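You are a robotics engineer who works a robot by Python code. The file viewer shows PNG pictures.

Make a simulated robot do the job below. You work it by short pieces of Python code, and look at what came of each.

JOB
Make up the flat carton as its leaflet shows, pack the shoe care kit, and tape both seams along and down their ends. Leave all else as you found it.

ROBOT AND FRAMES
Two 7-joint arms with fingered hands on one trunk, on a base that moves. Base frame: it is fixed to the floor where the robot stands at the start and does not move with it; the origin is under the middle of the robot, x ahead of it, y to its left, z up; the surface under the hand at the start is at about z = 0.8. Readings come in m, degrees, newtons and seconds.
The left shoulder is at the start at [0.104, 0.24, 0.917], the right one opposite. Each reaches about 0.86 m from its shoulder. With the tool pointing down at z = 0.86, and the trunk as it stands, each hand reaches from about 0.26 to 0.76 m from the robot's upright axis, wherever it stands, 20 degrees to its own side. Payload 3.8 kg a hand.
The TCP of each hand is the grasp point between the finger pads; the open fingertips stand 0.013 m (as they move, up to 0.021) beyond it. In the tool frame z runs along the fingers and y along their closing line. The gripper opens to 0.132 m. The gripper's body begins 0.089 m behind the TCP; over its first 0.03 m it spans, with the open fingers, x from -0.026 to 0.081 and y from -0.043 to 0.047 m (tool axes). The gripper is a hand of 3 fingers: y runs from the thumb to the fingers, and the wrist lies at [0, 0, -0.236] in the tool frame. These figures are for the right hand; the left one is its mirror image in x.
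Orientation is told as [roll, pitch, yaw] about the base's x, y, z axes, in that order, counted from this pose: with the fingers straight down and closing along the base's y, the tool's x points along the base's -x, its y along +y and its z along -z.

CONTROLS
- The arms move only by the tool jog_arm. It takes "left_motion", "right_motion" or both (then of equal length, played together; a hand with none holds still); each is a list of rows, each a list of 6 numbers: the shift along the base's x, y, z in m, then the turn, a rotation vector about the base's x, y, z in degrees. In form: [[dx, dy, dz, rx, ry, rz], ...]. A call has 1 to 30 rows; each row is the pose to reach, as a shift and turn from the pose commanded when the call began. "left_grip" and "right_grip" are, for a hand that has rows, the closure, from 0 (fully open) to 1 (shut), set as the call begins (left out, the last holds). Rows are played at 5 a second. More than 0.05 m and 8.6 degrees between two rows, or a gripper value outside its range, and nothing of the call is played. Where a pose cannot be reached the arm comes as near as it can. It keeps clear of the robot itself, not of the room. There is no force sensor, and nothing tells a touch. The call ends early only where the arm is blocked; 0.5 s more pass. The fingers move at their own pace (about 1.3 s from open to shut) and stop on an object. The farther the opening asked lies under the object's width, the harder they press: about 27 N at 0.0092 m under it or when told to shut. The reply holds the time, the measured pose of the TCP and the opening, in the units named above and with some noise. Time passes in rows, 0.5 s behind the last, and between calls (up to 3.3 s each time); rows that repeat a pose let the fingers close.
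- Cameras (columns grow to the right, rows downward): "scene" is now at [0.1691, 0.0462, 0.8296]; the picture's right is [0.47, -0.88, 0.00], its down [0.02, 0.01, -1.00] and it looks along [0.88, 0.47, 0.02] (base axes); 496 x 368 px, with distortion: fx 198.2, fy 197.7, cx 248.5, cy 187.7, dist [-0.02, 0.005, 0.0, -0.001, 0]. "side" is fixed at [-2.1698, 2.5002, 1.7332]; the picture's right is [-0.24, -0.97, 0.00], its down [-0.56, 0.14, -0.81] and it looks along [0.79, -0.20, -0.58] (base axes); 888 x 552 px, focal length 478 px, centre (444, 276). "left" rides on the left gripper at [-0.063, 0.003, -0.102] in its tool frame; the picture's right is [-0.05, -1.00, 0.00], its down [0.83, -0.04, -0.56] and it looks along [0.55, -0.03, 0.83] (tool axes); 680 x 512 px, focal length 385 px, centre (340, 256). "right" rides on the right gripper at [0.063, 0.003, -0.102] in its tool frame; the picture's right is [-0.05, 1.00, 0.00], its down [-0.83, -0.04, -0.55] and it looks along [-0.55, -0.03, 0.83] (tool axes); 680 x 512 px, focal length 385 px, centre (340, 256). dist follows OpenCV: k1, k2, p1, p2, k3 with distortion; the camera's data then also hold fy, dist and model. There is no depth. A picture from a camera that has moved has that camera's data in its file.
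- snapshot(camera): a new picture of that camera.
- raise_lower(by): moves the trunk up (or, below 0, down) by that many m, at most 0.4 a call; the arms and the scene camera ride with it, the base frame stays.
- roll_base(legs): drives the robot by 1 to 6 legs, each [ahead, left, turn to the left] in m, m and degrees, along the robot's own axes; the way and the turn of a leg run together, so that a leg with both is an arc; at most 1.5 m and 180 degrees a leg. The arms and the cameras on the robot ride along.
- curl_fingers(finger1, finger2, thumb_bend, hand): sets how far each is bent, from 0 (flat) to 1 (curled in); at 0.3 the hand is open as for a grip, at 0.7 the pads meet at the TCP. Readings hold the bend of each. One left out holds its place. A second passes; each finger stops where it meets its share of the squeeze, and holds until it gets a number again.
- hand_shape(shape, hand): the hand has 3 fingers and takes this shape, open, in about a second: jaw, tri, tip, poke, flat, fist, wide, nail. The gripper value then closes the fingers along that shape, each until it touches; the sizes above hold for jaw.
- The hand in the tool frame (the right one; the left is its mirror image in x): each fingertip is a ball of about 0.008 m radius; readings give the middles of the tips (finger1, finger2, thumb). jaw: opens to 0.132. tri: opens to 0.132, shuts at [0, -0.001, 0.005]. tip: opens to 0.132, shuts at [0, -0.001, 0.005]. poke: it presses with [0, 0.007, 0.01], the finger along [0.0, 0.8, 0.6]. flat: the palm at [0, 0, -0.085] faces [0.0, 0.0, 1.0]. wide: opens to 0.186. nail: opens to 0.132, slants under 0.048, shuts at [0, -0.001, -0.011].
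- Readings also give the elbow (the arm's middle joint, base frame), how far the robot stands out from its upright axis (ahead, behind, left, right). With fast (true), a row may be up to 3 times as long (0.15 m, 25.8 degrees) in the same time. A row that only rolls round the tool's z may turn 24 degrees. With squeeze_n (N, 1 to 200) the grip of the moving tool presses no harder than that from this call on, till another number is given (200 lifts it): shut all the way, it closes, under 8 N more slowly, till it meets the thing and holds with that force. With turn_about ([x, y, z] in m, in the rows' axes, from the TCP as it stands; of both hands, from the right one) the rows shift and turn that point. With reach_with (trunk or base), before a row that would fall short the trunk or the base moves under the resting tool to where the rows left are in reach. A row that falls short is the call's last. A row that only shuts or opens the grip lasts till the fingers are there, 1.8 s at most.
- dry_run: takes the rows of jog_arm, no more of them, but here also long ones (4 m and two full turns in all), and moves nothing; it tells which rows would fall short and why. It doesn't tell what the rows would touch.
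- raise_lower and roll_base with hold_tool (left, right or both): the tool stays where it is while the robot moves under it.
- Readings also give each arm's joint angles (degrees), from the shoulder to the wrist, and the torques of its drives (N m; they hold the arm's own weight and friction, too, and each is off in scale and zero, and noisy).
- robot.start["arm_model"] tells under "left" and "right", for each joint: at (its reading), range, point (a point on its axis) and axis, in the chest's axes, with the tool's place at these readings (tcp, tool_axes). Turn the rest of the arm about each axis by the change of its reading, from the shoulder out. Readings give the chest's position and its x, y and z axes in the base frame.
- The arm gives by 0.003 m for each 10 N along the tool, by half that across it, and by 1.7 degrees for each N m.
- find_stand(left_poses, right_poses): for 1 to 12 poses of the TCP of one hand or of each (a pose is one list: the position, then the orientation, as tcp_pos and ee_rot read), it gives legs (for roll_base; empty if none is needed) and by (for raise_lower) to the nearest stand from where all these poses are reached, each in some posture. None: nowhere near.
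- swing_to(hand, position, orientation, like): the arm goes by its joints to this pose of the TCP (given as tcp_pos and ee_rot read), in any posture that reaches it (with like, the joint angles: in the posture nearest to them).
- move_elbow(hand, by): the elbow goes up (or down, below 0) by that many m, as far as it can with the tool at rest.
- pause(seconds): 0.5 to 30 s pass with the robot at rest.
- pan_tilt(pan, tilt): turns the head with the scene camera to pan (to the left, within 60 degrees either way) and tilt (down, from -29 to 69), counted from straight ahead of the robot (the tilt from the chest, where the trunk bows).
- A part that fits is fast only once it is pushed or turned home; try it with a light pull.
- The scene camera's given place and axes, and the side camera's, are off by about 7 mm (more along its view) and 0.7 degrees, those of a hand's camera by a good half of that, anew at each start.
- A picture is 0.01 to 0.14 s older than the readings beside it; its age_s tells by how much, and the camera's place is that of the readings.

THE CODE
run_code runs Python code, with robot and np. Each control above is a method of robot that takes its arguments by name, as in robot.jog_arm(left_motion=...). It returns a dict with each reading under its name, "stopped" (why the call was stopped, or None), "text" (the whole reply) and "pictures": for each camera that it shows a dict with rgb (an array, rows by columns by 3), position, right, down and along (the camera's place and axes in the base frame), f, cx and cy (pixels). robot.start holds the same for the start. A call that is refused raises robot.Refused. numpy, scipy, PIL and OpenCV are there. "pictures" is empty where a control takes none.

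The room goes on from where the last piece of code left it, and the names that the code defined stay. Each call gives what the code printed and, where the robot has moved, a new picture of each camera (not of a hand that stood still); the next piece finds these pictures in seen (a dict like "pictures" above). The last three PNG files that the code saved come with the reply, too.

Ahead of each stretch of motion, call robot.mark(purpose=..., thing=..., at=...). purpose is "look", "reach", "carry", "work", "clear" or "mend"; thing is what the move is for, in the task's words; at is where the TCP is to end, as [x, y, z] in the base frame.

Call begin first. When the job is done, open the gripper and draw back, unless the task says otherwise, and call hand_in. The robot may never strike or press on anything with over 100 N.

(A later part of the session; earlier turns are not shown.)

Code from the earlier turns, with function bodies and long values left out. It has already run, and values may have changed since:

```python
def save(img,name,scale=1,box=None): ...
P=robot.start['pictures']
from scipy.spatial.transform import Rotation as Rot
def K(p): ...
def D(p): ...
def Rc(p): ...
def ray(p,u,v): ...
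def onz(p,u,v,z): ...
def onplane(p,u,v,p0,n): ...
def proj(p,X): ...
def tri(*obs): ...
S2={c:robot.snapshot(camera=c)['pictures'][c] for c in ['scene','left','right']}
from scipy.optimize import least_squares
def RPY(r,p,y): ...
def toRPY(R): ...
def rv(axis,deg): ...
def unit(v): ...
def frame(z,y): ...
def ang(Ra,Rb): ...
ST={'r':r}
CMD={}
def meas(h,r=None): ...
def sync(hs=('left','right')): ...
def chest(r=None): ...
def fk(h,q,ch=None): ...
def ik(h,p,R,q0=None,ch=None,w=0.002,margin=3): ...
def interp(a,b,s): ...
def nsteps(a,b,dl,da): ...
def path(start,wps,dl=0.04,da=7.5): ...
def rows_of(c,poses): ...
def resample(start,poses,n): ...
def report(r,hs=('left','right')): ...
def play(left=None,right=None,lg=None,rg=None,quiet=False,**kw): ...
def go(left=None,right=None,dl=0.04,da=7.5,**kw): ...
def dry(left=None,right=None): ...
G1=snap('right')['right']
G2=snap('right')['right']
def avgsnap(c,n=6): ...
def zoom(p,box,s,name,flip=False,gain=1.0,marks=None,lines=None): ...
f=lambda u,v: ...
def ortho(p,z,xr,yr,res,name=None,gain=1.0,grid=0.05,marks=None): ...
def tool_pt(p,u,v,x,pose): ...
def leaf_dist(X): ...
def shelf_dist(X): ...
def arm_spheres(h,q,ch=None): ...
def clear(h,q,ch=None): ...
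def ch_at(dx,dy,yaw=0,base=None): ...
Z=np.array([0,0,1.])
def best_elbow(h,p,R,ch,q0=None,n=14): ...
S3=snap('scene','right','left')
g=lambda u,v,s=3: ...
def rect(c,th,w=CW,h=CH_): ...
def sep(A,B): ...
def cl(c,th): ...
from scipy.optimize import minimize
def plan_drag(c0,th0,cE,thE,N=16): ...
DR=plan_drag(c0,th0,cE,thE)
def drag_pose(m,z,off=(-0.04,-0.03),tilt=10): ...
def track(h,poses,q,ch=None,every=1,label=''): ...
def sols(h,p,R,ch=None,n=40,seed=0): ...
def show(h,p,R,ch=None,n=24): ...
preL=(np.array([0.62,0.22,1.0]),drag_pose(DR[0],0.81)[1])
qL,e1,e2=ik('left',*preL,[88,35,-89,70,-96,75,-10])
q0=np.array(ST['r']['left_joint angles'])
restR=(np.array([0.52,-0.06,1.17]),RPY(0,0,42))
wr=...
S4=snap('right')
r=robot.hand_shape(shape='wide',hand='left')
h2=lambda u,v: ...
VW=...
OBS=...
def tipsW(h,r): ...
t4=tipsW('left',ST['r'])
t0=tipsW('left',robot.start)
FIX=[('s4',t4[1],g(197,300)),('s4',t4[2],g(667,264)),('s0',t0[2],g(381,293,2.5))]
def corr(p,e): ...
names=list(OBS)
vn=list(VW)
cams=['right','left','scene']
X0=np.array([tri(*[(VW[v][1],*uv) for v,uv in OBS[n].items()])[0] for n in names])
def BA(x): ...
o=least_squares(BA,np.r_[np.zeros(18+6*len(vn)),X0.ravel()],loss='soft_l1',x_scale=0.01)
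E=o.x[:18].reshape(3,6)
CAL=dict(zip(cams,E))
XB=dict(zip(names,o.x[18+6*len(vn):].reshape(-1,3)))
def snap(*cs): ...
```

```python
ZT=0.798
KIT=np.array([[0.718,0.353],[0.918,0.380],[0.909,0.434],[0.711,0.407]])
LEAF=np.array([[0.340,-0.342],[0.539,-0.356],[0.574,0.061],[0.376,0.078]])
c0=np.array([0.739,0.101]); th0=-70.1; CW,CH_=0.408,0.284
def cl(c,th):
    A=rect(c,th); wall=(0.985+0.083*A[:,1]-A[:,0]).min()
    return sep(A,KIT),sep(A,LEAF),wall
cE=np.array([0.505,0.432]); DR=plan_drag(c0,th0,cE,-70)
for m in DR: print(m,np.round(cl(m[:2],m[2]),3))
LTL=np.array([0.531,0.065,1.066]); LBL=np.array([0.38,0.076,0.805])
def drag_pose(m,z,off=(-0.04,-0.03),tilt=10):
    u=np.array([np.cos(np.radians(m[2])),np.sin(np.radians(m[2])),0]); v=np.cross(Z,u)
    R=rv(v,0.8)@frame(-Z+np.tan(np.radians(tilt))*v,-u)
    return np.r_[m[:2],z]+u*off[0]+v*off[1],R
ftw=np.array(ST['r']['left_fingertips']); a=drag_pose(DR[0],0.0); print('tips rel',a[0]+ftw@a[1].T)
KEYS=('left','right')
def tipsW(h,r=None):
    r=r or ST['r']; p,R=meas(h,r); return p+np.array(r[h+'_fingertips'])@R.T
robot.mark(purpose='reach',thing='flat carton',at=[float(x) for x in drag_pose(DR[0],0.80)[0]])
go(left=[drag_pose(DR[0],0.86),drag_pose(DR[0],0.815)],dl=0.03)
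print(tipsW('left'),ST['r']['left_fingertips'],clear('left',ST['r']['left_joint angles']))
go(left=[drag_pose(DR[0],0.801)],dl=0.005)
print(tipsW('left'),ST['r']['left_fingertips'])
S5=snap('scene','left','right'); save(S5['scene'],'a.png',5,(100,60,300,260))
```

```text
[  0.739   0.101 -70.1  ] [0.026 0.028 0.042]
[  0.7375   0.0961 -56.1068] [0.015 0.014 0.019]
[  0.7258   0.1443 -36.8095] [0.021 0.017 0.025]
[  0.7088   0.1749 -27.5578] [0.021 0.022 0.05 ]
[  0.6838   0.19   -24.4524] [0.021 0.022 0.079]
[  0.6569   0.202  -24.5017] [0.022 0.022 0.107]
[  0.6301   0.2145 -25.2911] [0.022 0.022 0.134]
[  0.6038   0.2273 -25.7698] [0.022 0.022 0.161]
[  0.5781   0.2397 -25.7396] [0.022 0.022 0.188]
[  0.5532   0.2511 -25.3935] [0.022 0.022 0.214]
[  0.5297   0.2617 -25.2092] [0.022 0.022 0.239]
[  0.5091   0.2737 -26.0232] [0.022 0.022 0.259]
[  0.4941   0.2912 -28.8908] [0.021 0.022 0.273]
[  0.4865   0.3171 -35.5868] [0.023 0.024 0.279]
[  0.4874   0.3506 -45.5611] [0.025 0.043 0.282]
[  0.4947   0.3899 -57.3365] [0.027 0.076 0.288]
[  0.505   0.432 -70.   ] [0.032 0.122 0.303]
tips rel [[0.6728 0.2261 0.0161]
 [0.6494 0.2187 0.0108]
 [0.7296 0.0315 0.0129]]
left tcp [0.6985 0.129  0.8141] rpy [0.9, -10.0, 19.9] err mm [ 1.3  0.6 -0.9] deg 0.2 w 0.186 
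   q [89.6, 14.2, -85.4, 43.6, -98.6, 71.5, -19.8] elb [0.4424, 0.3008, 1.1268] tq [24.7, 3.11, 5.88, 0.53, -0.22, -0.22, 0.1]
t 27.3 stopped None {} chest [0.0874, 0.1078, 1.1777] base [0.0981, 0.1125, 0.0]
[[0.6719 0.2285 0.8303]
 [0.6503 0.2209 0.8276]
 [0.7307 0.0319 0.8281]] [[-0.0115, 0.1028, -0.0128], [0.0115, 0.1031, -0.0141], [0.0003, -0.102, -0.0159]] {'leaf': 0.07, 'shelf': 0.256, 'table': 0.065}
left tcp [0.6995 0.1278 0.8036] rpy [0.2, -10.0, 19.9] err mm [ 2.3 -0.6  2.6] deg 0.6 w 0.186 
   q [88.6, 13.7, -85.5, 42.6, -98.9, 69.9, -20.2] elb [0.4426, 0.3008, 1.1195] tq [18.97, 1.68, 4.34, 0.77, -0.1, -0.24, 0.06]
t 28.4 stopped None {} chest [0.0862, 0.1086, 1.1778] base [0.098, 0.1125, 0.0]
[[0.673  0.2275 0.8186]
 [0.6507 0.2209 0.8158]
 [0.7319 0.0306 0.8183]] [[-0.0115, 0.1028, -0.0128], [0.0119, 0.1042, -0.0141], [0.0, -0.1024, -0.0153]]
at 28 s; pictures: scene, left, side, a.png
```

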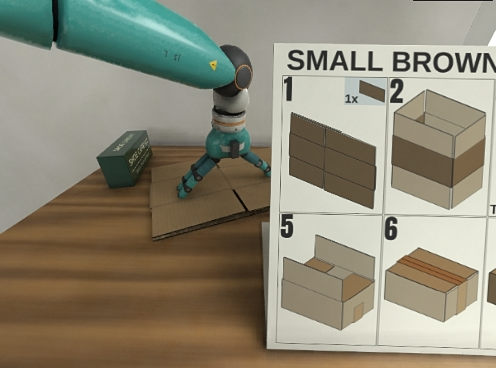

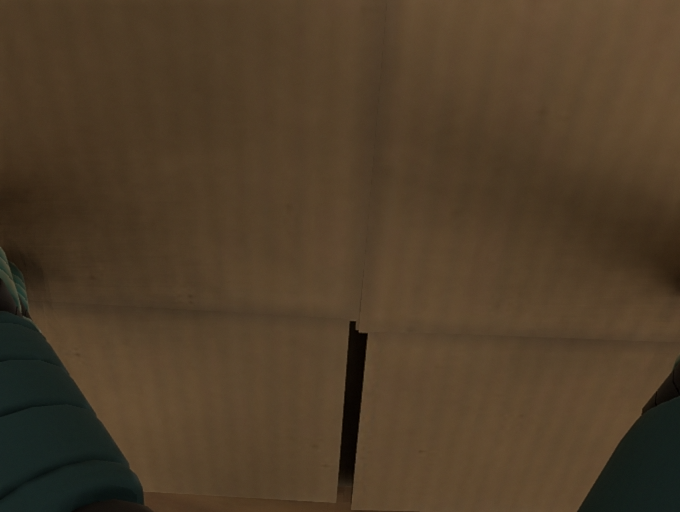

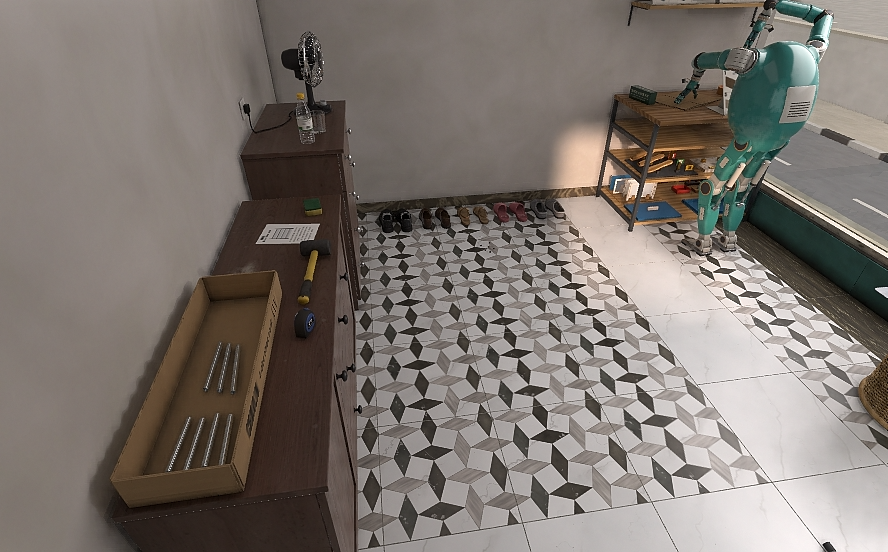

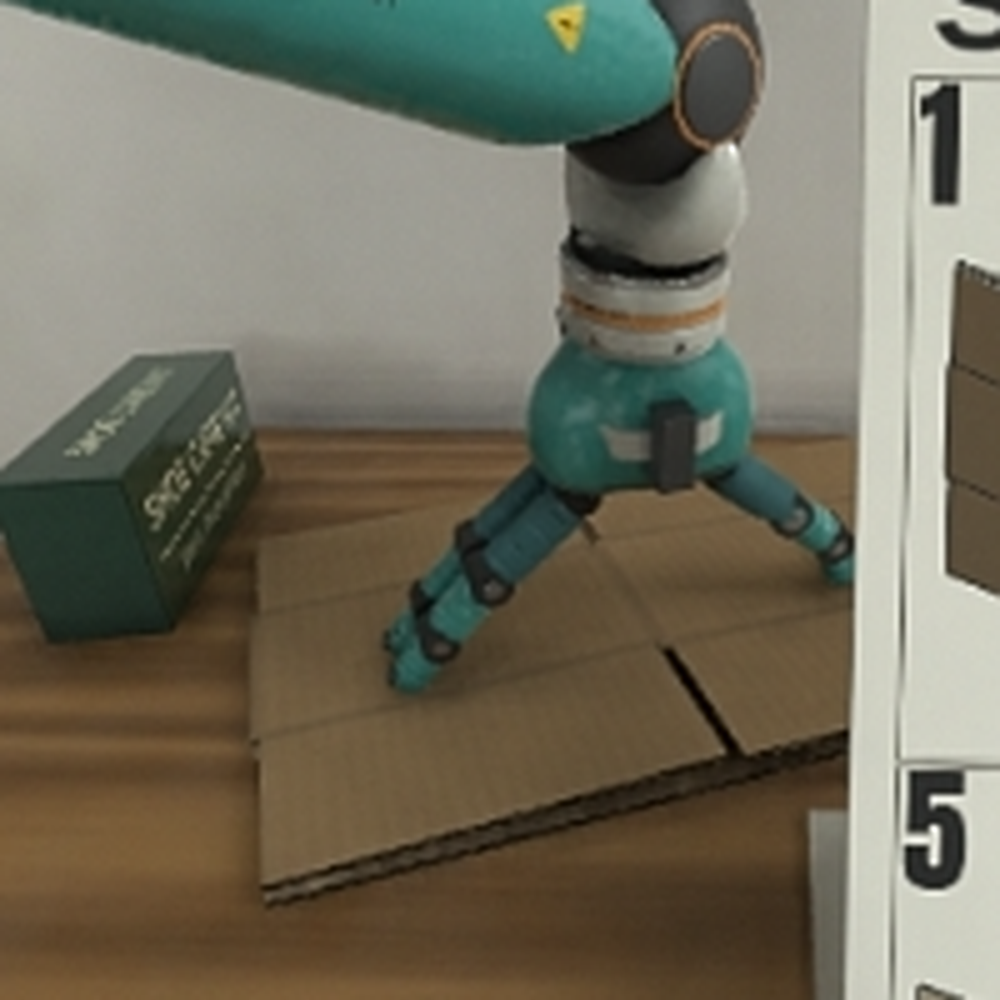

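```python
def drag_pose(m,z,off=(-0.04,-0.03),tilt=10):
    u=np.array([np.cos(np.radians(m[2])),np.sin(np.radians(m[2])),0]); v=np.cross(Z,u)
    return np.r_[m[:2],z]+u*off[0]+v*off[1],rv(v,0.3)@frame(-Z+np.tan(np.radians(tilt))*v,-u)
robot.mark(purpose='carry',thing='flat carton',at=[float(x) for x in drag_pose(DR[2],0.80)[0]])
go(left=[drag_pose(m,0.8005) for m in DR[1:3]],dl=0.012,da=3.5)
print(tipsW('left'))
S5=snap('scene','left','right')
def outline(m,z=0.808): A=rect(m[:2],m[2]); return np.c_[np.vstack([A,A[:1]]),np.full(5,z)]
zoom(S5['scene'],(80,60,300,280),5,'a.png',lines=[outline(DR[2])]); zoom(S5['right'],(100,30,580,400),2.5,'b.png',lines=[outline(DR[2])])
```

```text
left tcp [0.6754 0.144  0.8038] rpy [0.0, -10.2, 52.5] err mm [-0.4 -0.2  3.3] deg 0.8 w 0.1858 
   q [88.7, 15.2, -86.1, 47.0, -99.4, 75.5, 14.9] elb [0.4458, 0.3057, 1.1235] tq [19.27, 2.07, 4.45, -0.57, 0.02, 0.12, 0.24]
t 31.0 stopped None {} chest [0.0865, 0.1084, 1.1777] base [0.0981, 0.1125, 0.0]
[[0.5994 0.2138 0.8184]
 [0.5863 0.1949 0.8142]
 [0.7545 0.0796 0.8197]]
at 31 s; pictures: scene, left, side, a.png, b.png
```

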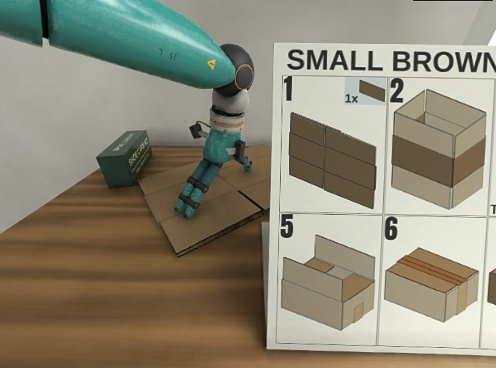

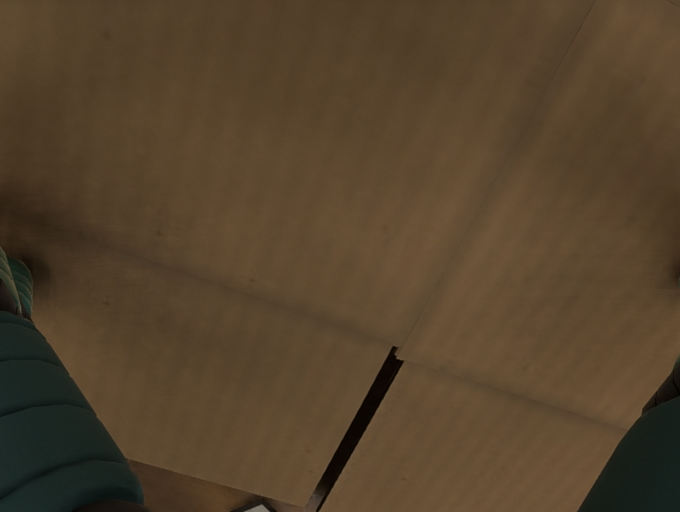

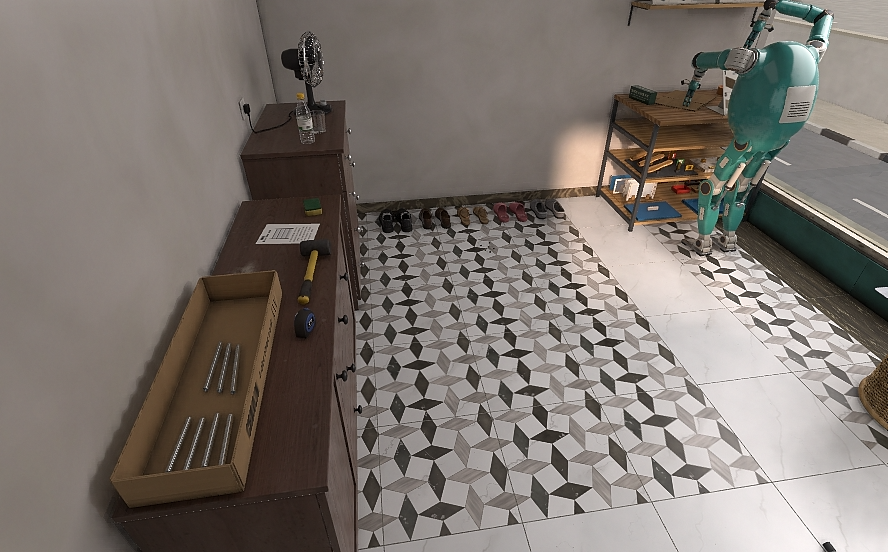

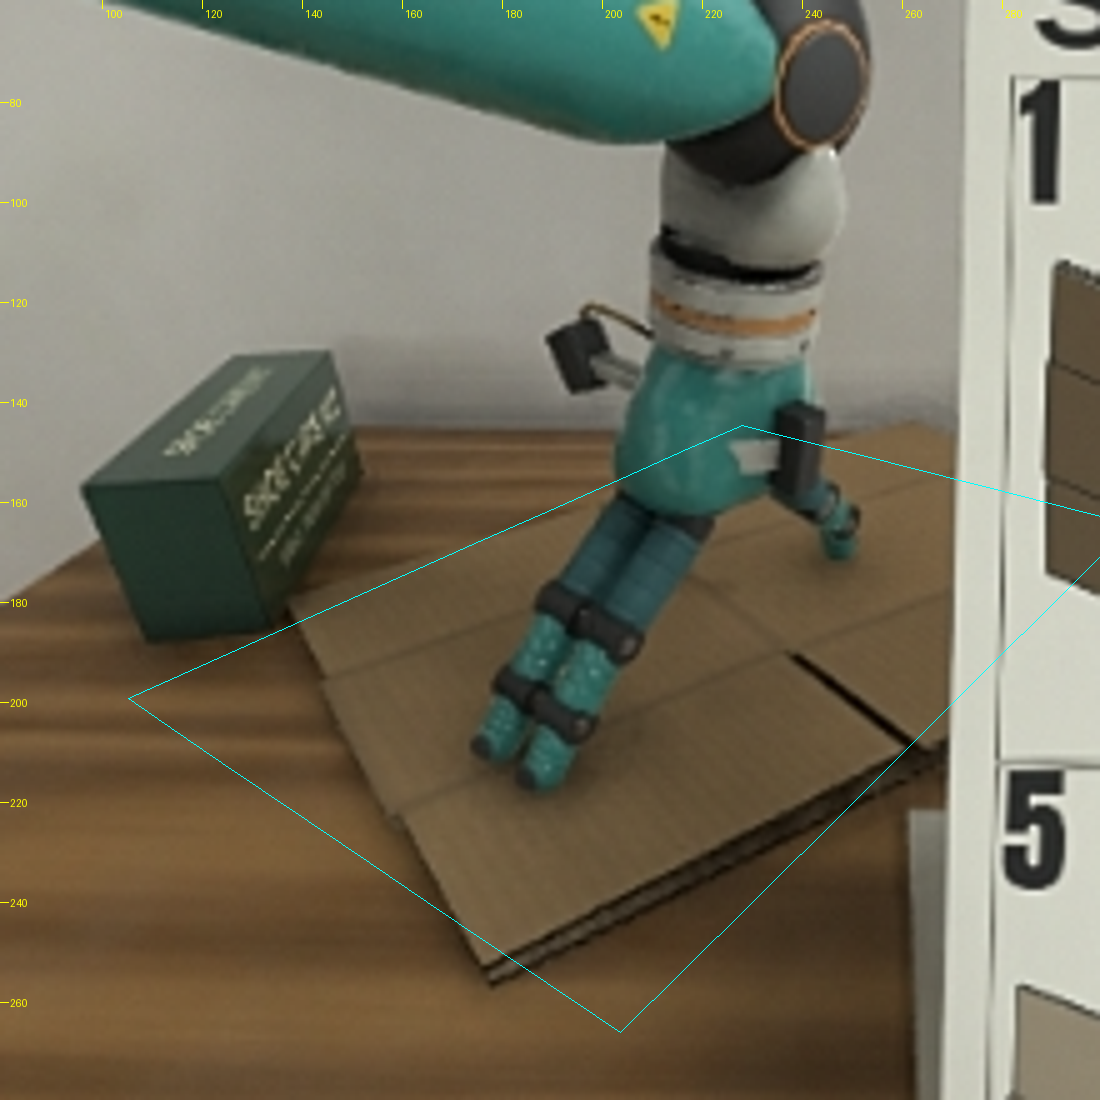

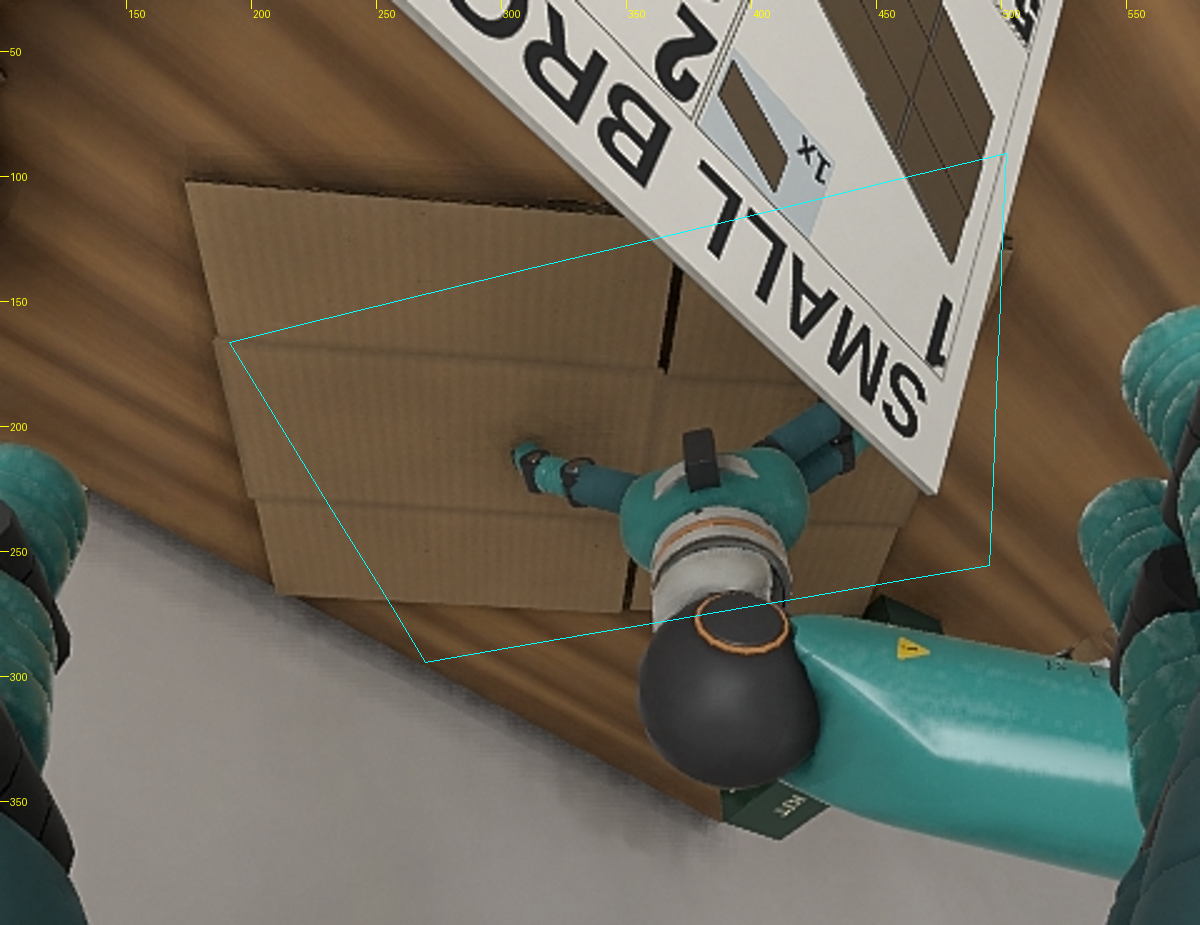

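```python
def zp(box,s): return lambda X,Y:(box[0]+X/s-0.5,box[1]+Y/s-0.5)
a=zp((80,60),5); b=zp((100,30),2.5)
ps,pr,pl=S5['scene'],S5['right'],S5['left']
pts=dict(FL=onz(ps,*a(485,968),0.806),BL=onz(ps,*a(287,602),0.805),FR=onz(pr,*b(186,183),0.812),BR=onz(pr,*b(275,594),0.812),slot=onz(pr,*b(662,374),0.813),slotL=onz(pl,403,361,0.813),kit=onz(ps,*a(272,628),ZT),leaf=onz(pl,261,505,0.802))
for k,v in pts.items(): print(k,v)
LOC=dict(FL=(-0.201,-0.1395),BL=(-0.201,0.1395),FR=(0.201,-0.142),BR=(0.201,0.142),slot=(-0.0335,-0.059),slotL=(-0.0335,-0.059))
def fitflat(pts):
    def F(m):
        u=np.array([np.cos(np.radians(m[2])),np.sin(np.radians(m[2]))]); v=np.array([-u[1],u[0]])
        return np.concatenate([m[:2]+u*LOC[k][0]+v*LOC[k][1]-pts[k][:2] for k in pts if k in LOC])
    o=least_squares(F,[0.7,0.1,-60]); print('fit',o.x,'res',np.abs(o.fun).max()); return o.x
m=fitflat(pts); print(cl(m[:2],m[2]))
zoom(pr,(180,240,260,300),10,'a.png',gain=1.3); zoom(ps,(115,160,165,200),16,'b.png',gain=1.4)
```

```text
FL [0.5061 0.1958 0.806 ]
BL [0.7346 0.3495 0.805 ]
FR [ 0.7299 -0.1405  0.812 ]
BR [0.9675 0.0162 0.812 ]
slot [0.6696 0.1045 0.813 ]
slotL [0.6703 0.1013 0.813 ]
kit [0.7217 0.3532 0.798 ]
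leaf [0.5753 0.0613 0.802 ]
fit [  0.7355   0.1062 -55.9681] res 0.004041798985610523
(np.float64(0.004218292040393856), np.float64(0.01818110081740324), np.float64(0.021654538203727647))
at 31 s; pictures: a.png, b.png
```

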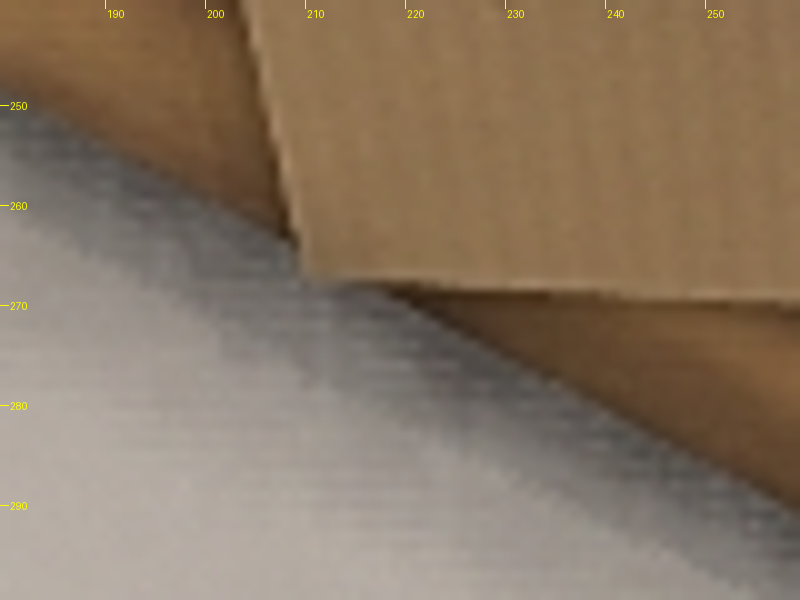

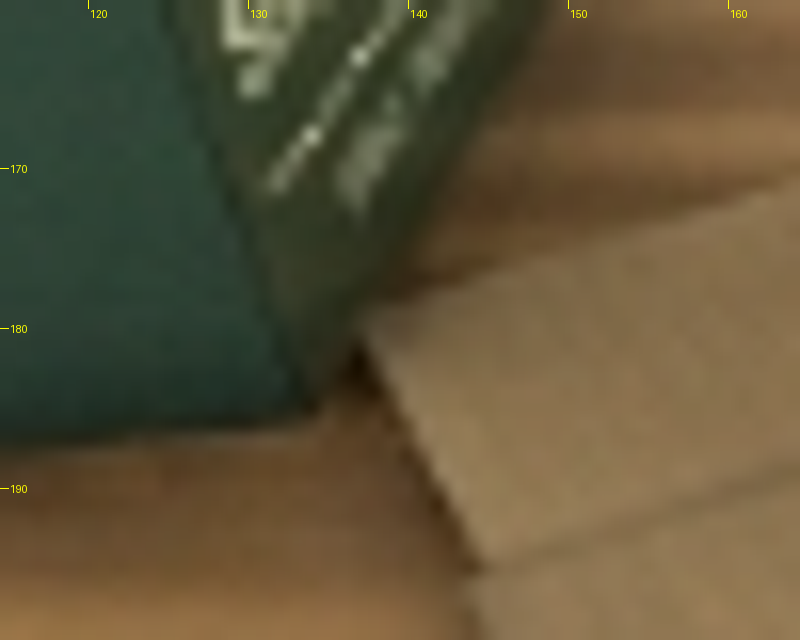

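```python
def plan2(m0,mE,via,N=20):
    Wp=np.array([m0]+via+[mE],float); Wp[:,2]*=0.003
    d=np.r_[0,np.cumsum(np.linalg.norm(np.diff(Wp,axis=0),axis=1))]; s=np.linspace(0,d[-1],N+1)
    X0=np.stack([np.interp(s,d,Wp[:,k]) for k in range(3)],1)
    c00=min(cl(m0[:2],m0[2]))
    def F(x):
        X=np.vstack([X0[0],x.reshape(-1,3),X0[-1]]); res=[np.diff(X,2,axis=0).ravel()*5,np.diff(X,axis=0).ravel()*3]
        M=np.vstack([X[:-1]*(1-t)+X[1:]*t for t in (0.25,0.5,0.75,1)])
        res.append(np.array([[max(0,0.021-d) for d in cl(q[:2],q[2]/0.003)] for q in M]).ravel()*8); return np.concatenate(res)
    o=least_squares(F,X0[1:-1].ravel(),max_nfev=25); X=np.vstack([X0[0],o.x.reshape(-1,3),X0[-1]]); X[:,2]/=0.003; return X
DR=plan2(m,[0.505,0.432,-70],[[0.73,0.112,-46],[0.715,0.165,-30],[0.53,0.26,-25],[0.49,0.31,-34]])
fine=np.vstack([np.linspace(DR[i],DR[i+1],10) for i in range(len(DR)-1)])
C=np.array([cl(q[:2],q[2]) for q in fine]); print(np.round(C.reshape(-1,10,3).min(1),3).T)
print(DR[:8])
def T2(m):
    return np.r_[m[:2],0],rv(Z,m[2])
def attach(m,pose):
    t,R=T2(m); return R.T@(pose[0]-t),R.T@pose[1]
def carry(m,rel):
    t,R=T2(m); return t+R@rel[0],R@rel[1]
rel=attach(m,CMD['left'])
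_=track('left',[carry(q,rel) for q in DR],ST['r']['left_joint angles'],every=4)
if C[3:].min()>0.004:
    robot.mark(purpose='mend',thing='flat carton',at=[float(x) for x in carry(DR[5],rel)[0]])
    go(left=[carry(q,rel) for q in DR[1:6]],dl=0.015,da=4)
    S5=snap('scene','left','right')
    zoom(S5['scene'],(60,60,300,320),4,'a.png',lines=[outline(DR[5])]); zoom(S5['right'],(100,30,580,400),2.5,'b.png',lines=[outline(DR[5])])
```

```text
[[-0.004  0.017  0.02   0.021  0.021  0.021  0.021  0.021  0.021  0.021  0.021  0.021  0.02   0.019  0.019  0.02   0.021  0.022  0.024  0.027]
 [ 0.013  0.013  0.019  0.021  0.022  0.022  0.022  0.022  0.022  0.021  0.021  0.021  0.02   0.019  0.017  0.022  0.035  0.052  0.073  0.096]
 [ 0.019  0.02   0.029  0.045  0.064  0.083  0.103  0.123  0.143  0.162  0.182  0.2    0.217  0.233  0.246  0.256  0.264  0.271  0.28   0.29 ]]
[[  0.7355   0.1062 -55.9681]
 [  0.7291   0.1274 -42.7918]
 [  0.7226   0.1507 -36.0353]
 [  0.7096   0.1672 -32.3013]
 [  0.6932   0.1799 -30.3588]
 [  0.6751   0.1912 -29.4823]
 [  0.6563   0.2019 -29.2179]
 [  0.6372   0.2126 -29.3076]]
 0 [ 88.  15. -86.  46. -99.  76.  15.] 0.0 0.0 {'leaf': 0.068, 'shelf': 0.27, 'table': 0.052} elb [0.44 0.31 1.12]
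 4 [  86.   27.  -86.   68. -100.   80.   49.] 0.0 0.0 {'leaf': 0.073, 'shelf': 0.283, 'table': 0.052} elb [0.45 0.38 1.13]
 8 [  83.   40.  -88.   94. -104.   80.   64.] 0.0 0.0 {'leaf': 0.077, 'shelf': 0.318, 'table': 0.052} elb [0.43 0.45 1.14]
 12 [  80.   52.  -91.  114. -109.   79.   70.] 0.0 0.0 {'leaf': 0.129, 'shelf': 0.359, 'table': 0.052} elb [0.4  0.51 1.15]
 16 [  78.   69.  -96.  127. -117.   72.   54.] 0.0 0.0 {'leaf': 0.226, 'shelf': 0.398, 'table': 0.052} elb [0.35 0.59 1.17]
 20 [  77.   87. -101.  122. -117.   56.   12.] 0.0 0.0 {'leaf': 0.346, 'shelf': 0.409, 'table': 0.052} elb [0.27 0.64 1.21]
at 31 s; pictures: none, as the robot has not moved
```

```python
pre=[m.copy()]; c=m[:2].copy()
for th in (-54,-52,-50,-48,-46,-44,-42,-39,-36,-33):
    cp=c.copy(); o=minimize(lambda x:-min(min(cl(x,th)),0.021)+3*np.sum((x-cp)**2),cp,method='Nelder-Mead',options=dict(xatol=1e-5,fatol=1e-7,initial_simplex=[cp,cp+[0.003,0],cp+[0,0.003]])); c=o.x; pre.append(np.r_[c,th])
DRb=np.vstack([pre,DR[3:]])
fine=np.vstack([np.linspace(DRb[i],DRb[i+1],10) for i in range(len(DRb)-1)])
C=np.array([cl(q[:2],q[2]) for q in fine]); print(np.c_[DRb[1:],np.round(C.reshape(-1,10,3).min(1),3)][:15])
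if C.min()>0.003:
    seq=[carry(q,rel) for q in DRb[1:14]]
    robot.mark(purpose='mend',thing='flat carton',at=[float(x) for x in seq[-1][0]])
    go(left=seq,dl=0.015,da=4)
    S5=snap('scene','left','right')
    zoom(S5['scene'],(60,60,300,320),4,'a.png',lines=[outline(DRb[13])]); zoom(S5['right'],(100,30,580,400),2.5,'b.png',lines=[outline(DRb[13])])
```

```text
[[  0.7402   0.0959 -54.       0.004    0.014    0.014 ]
 [  0.7402   0.0969 -52.       0.012    0.012    0.012 ]
 [  0.7404   0.0981 -50.       0.01     0.01     0.01  ]
 [  0.7395   0.1031 -48.       0.008    0.01     0.01  ]
 [  0.7372   0.1126 -46.       0.01     0.01     0.01  ]
 [  0.7353   0.1208 -44.       0.012    0.012    0.012 ]
 [  0.7338   0.128  -42.       0.014    0.014    0.014 ]
 [  0.7323   0.1371 -39.       0.016    0.016    0.016 ]
 [  0.7317   0.1447 -36.       0.018    0.018    0.018 ]
 [  0.7322   0.151  -33.       0.019    0.019    0.019 ]
 [  0.7096   0.1672 -32.3013   0.021    0.021    0.021 ]
 [  0.6932   0.1799 -30.3588   0.021    0.021    0.045 ]
 [  0.6751   0.1912 -29.4823   0.021    0.022    0.064 ]
 [  0.6563   0.2019 -29.2179   0.021    0.022    0.083 ]
 [  0.6372   0.2126 -29.3076   0.021    0.022    0.103 ]]
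left tcp [0.6061 0.1968 0.8044] rpy [0.0, -9.9, 79.7] err mm [ 1.4 -1.8  3.9] deg 0.3 w 0.1855 
   q [85.8, 30.4, -86.7, 75.1, -100.5, 79.9, 54.2] elb [0.4499, 0.3957, 1.1332] tq [15.73, 2.08, 4.58, 0.59, 0.18, 0.4, 0.03]
t 34.7 stopped None {} chest [0.0866, 0.1081, 1.1778] base [0.0981, 0.1125, 0.0]
at 35 s; pictures: scene, left, side, a.png, b.png
```

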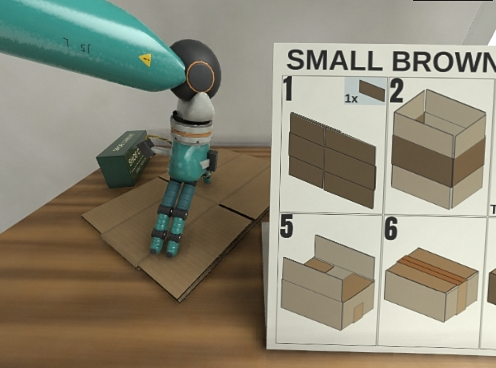

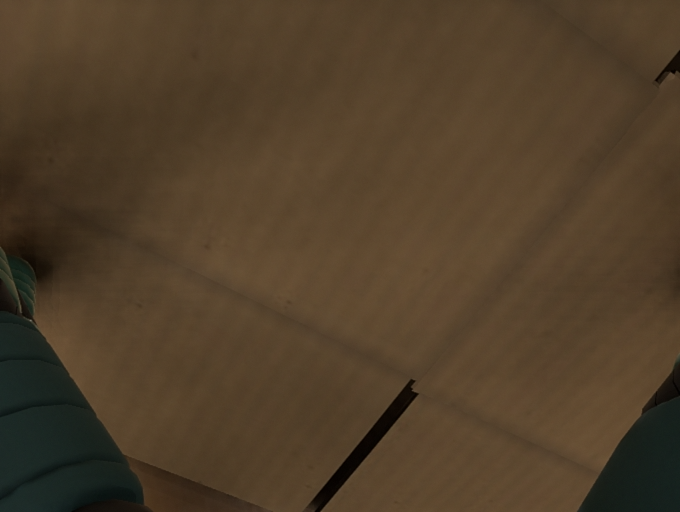

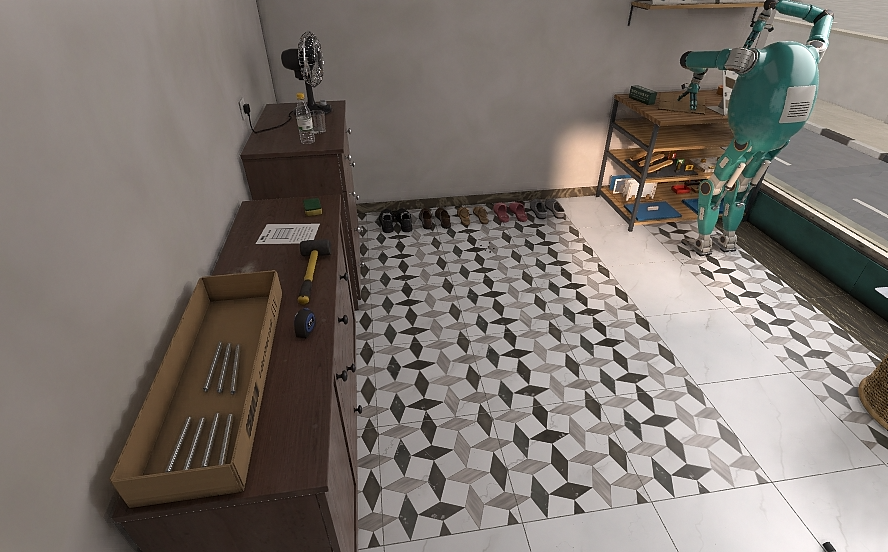

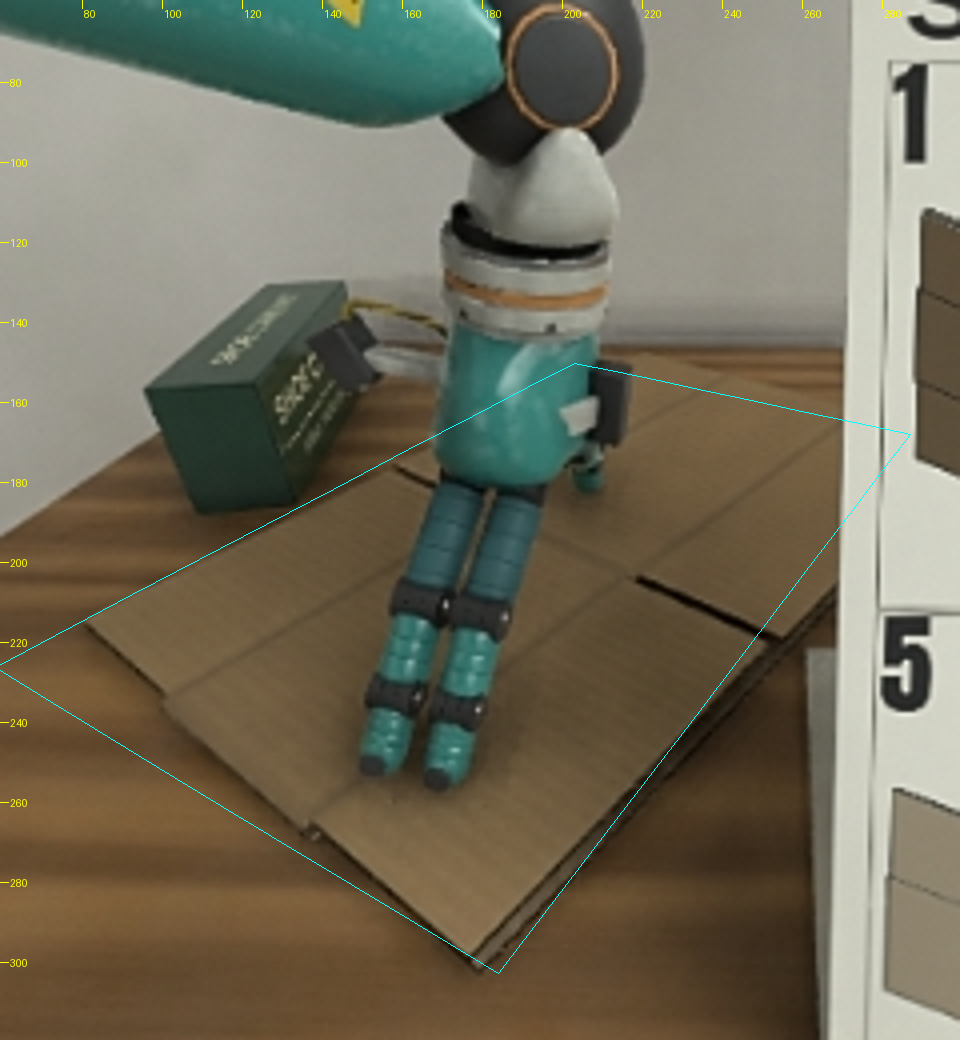

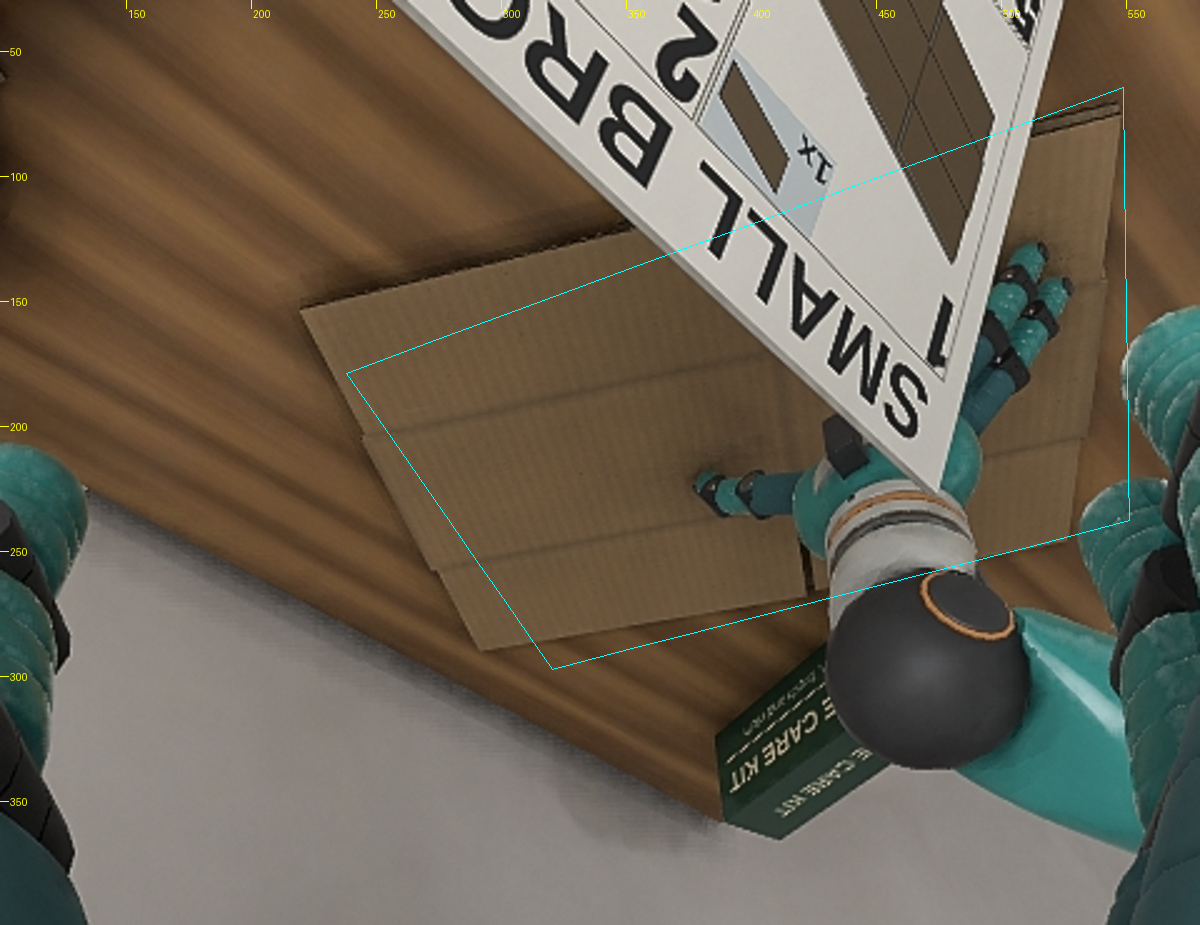

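```python
a=zp((60,60),4); b=zp((100,30),2.5); ps,pr,pl=S5['scene'],S5['right'],S5['left']
m=fitflat(dict(FL=onz(ps,*a(473,955),0.806),BL=onz(ps,*a(87,622),0.805),FR=onz(pr,*b(301,310),0.812),BR=onz(pr,*b(480,650),0.812),slotL=onz(pl,418,393,0.812)))
print(cl(m[:2],m[2])); rel=attach(m,CMD['left'])
DR=np.array([m,[0.665,0.199,-31],[0.62,0.223,-28],[0.57,0.25,-28],[0.53,0.272,-29],[0.505,0.295,-32],[0.492,0.325,-39],[0.49,0.36,-49],[0.495,0.40,-60]])
fine=np.vstack([np.linspace(DR[i],DR[i+1],10) for i in range(len(DR)-1)])
C=np.array([cl(q[:2],q[2]) for q in fine]); print(np.round(C.reshape(-1,10,3).min(1),3).T)
seq=[carry(q,rel) for q in DR[1:]]
print(dry(left=seq))
if C.min()>0.003:
    robot.mark(purpose='carry',thing='flat carton',at=[float(x) for x in seq[4][0]])
    go(left=seq[:5],dl=0.02,da=4)
    S5=snap('scene','left','right')
    zoom(S5['scene'],(0,60,300,368),3.5,'a.png',lines=[outline(DR[5])]); zoom(S5['right'],(280,0,680,400),2.5,'b.png',lines=[outline(DR[5])])
```

```text
fit [  0.683    0.1666 -36.937 ] res 0.0032098230080156442
(np.float64(0.02906695817092552), np.float64(0.008862580495892199), np.float64(0.06977472199672796))
[[0.018 0.018 0.019 0.019 0.021 0.021 0.023 0.026]
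 [0.009 0.023 0.024 0.022 0.021 0.018 0.027 0.05 ]
 [0.07  0.093 0.142 0.195 0.236 0.26  0.274 0.282]]
every row is in reach
left fingertips at the last pose, as now bent (base frame): [[0.355, 0.525, 0.816], [0.344, 0.504, 0.811], [0.52, 0.401, 0.816]]
left tcp [0.4252 0.3186 0.8046] rpy [-0.3, -9.5, 84.6] err mm [ 0.9 -1.6  4.1] deg 0.8 w 0.1858 
   q [78.3, 59.9, -93.1, 125.9, -112.8, 77.8, 82.0] elb [0.3784, 0.5492, 1.1563] tq [12.23, 2.56, 4.13, 2.37, 0.44, 0.2, 0.0]
t 37.8 stopped None {} chest [0.0864, 0.108, 1.1786] base [0.0981, 0.1125, 0.0]
at 38 s; pictures: scene, left, side, a.png, b.png
```

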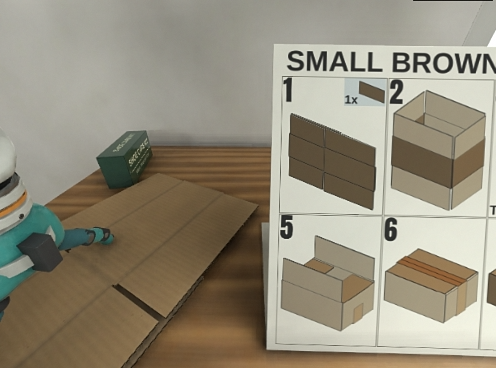

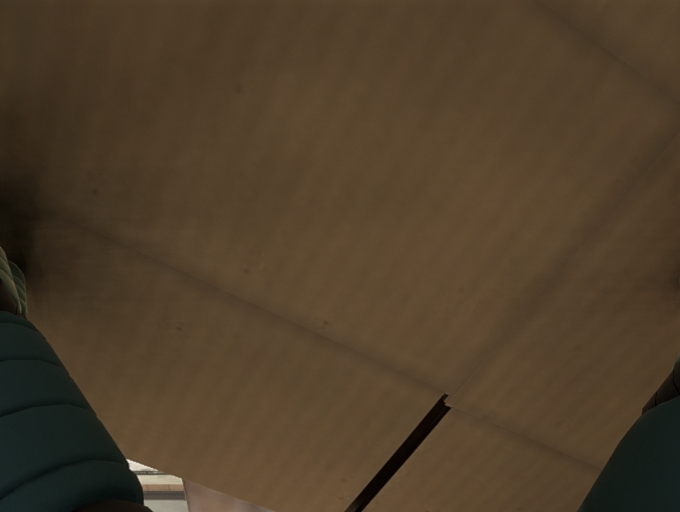

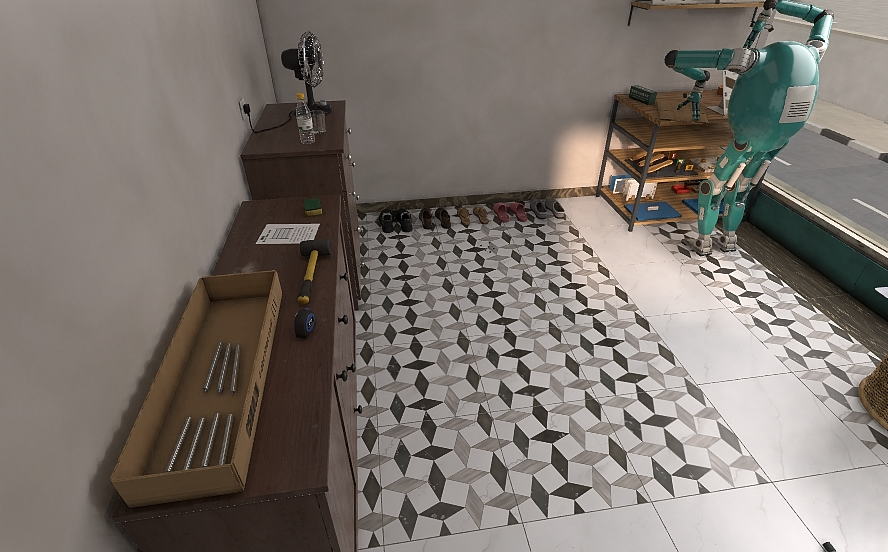

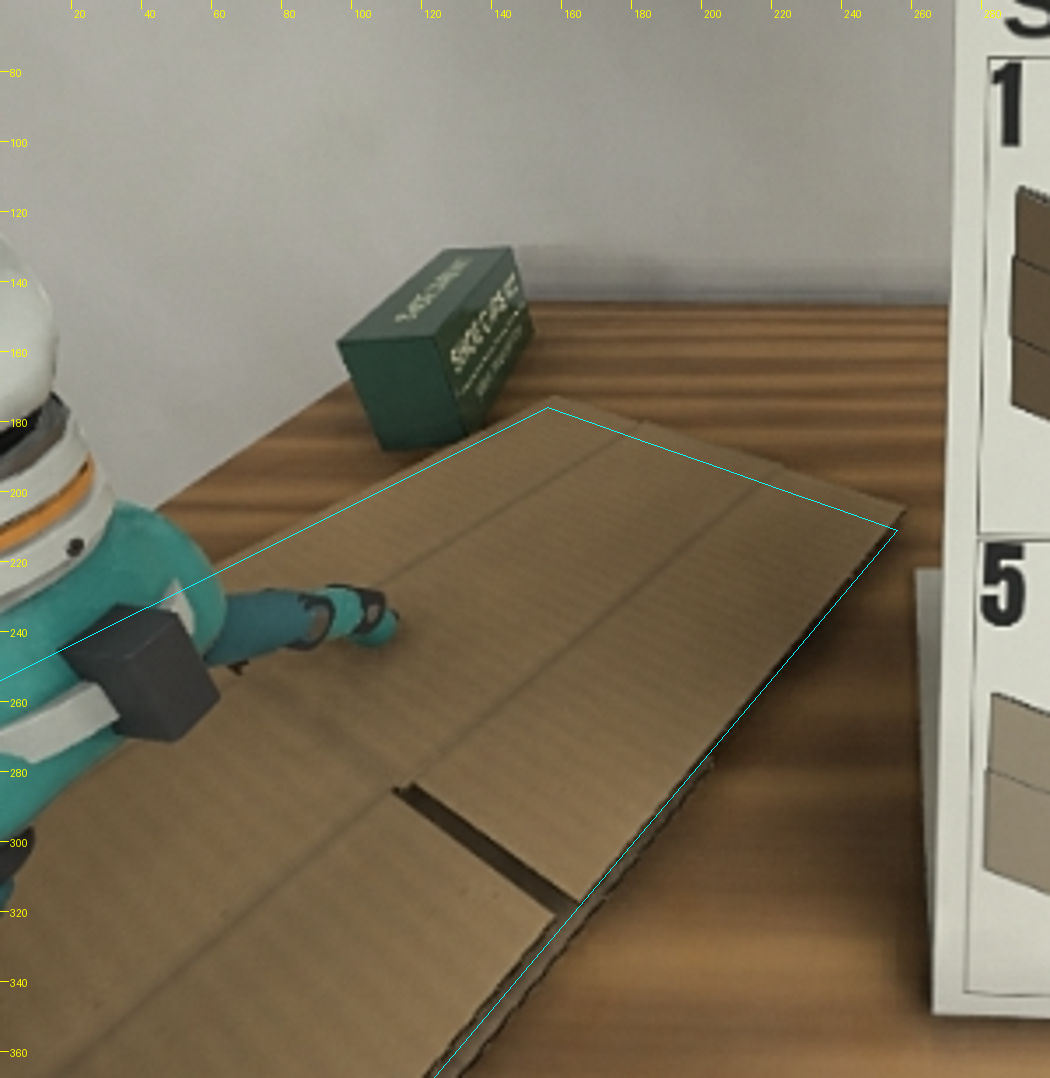

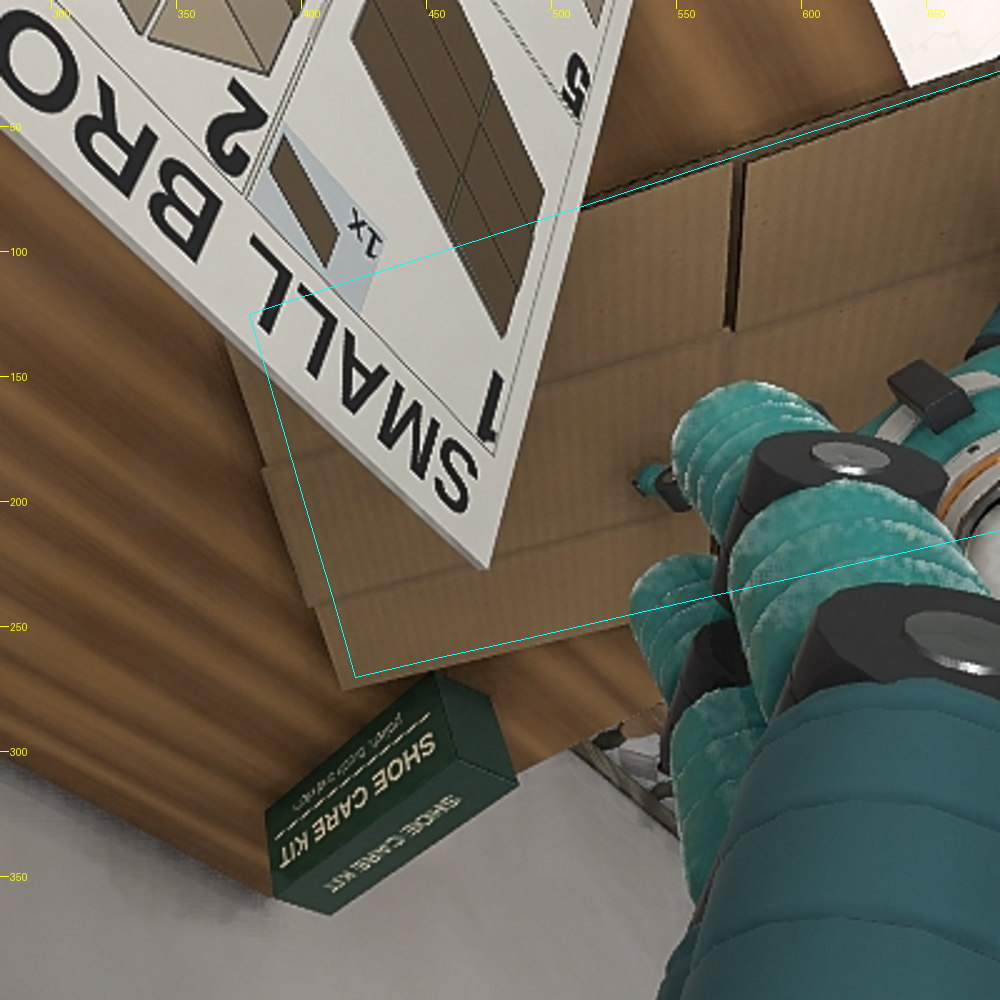

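```python
a=zp((0,60),3.5); ps,pr,pl=S5['scene'],S5['right'],S5['left']
m=fitflat(dict(FR=onz(ps,*a(905,510),0.812),BR=onz(ps,*a(554,396),0.812),slot=onz(ps,*a(413,783),0.812),slotL=onz(pl,451,407,0.812)))
rel=attach(m,CMD['left'])
DR=np.array([m,[0.497,0.305,-38],[0.488,0.335,-47],[0.488,0.37,-57],[0.495,0.405,-66],[0.505,0.438,-73]])
fine=np.vstack([np.linspace(DR[i],DR[i+1],10) for i in range(len(DR)-1)])
C=np.array([cl(q[:2],q[2]) for q in fine]); print(np.round(C.reshape(-1,10,3).min(1),3).T)
seq=[carry(q,rel) for q in DR[1:]]
robot.mark(purpose='carry',thing='flat carton',at=[float(x) for x in seq[-1][0]])
go(left=seq,dl=0.018,da=3.5)
S5=snap('scene','left','right'); print(tipsW('left'))
zoom(S5['scene'],(0,60,300,368),3.5,'a.png',lines=[outline(DR[-1])]); zoom(S5['right'],(280,0,680,400),2.5,'b.png',lines=[outline(DR[-1])])
```

```text
fit [  0.5166   0.2899 -31.4463] res 0.0025606473965917864
[[0.018 0.033 0.039 0.041 0.038]
 [0.008 0.009 0.026 0.055 0.092]
 [0.249 0.267 0.28  0.292 0.303]]
left tcp [0.4559 0.5213 0.8046] rpy [-0.1, -9.8, 43.2] err mm [-0.1 -0.6  4.1] deg 0.5 w 0.1857 
   q [76.1, 90.6, -101.6, 119.2, -113.2, 52.4, 8.4] elb [0.2493, 0.6452, 1.2256] tq [7.81, 4.37, 4.04, -1.6, -0.37, 0.34, 0.02]
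t 41.0 stopped None {} chest [0.0861, 0.1076, 1.1789] base [0.0981, 0.1125, 0.0]
[[0.3922 0.6025 0.819 ]
 [0.3759 0.5857 0.8155]
 [0.5238 0.445  0.8209]]
at 41 s; pictures: scene, left, side, a.png, b.png
```

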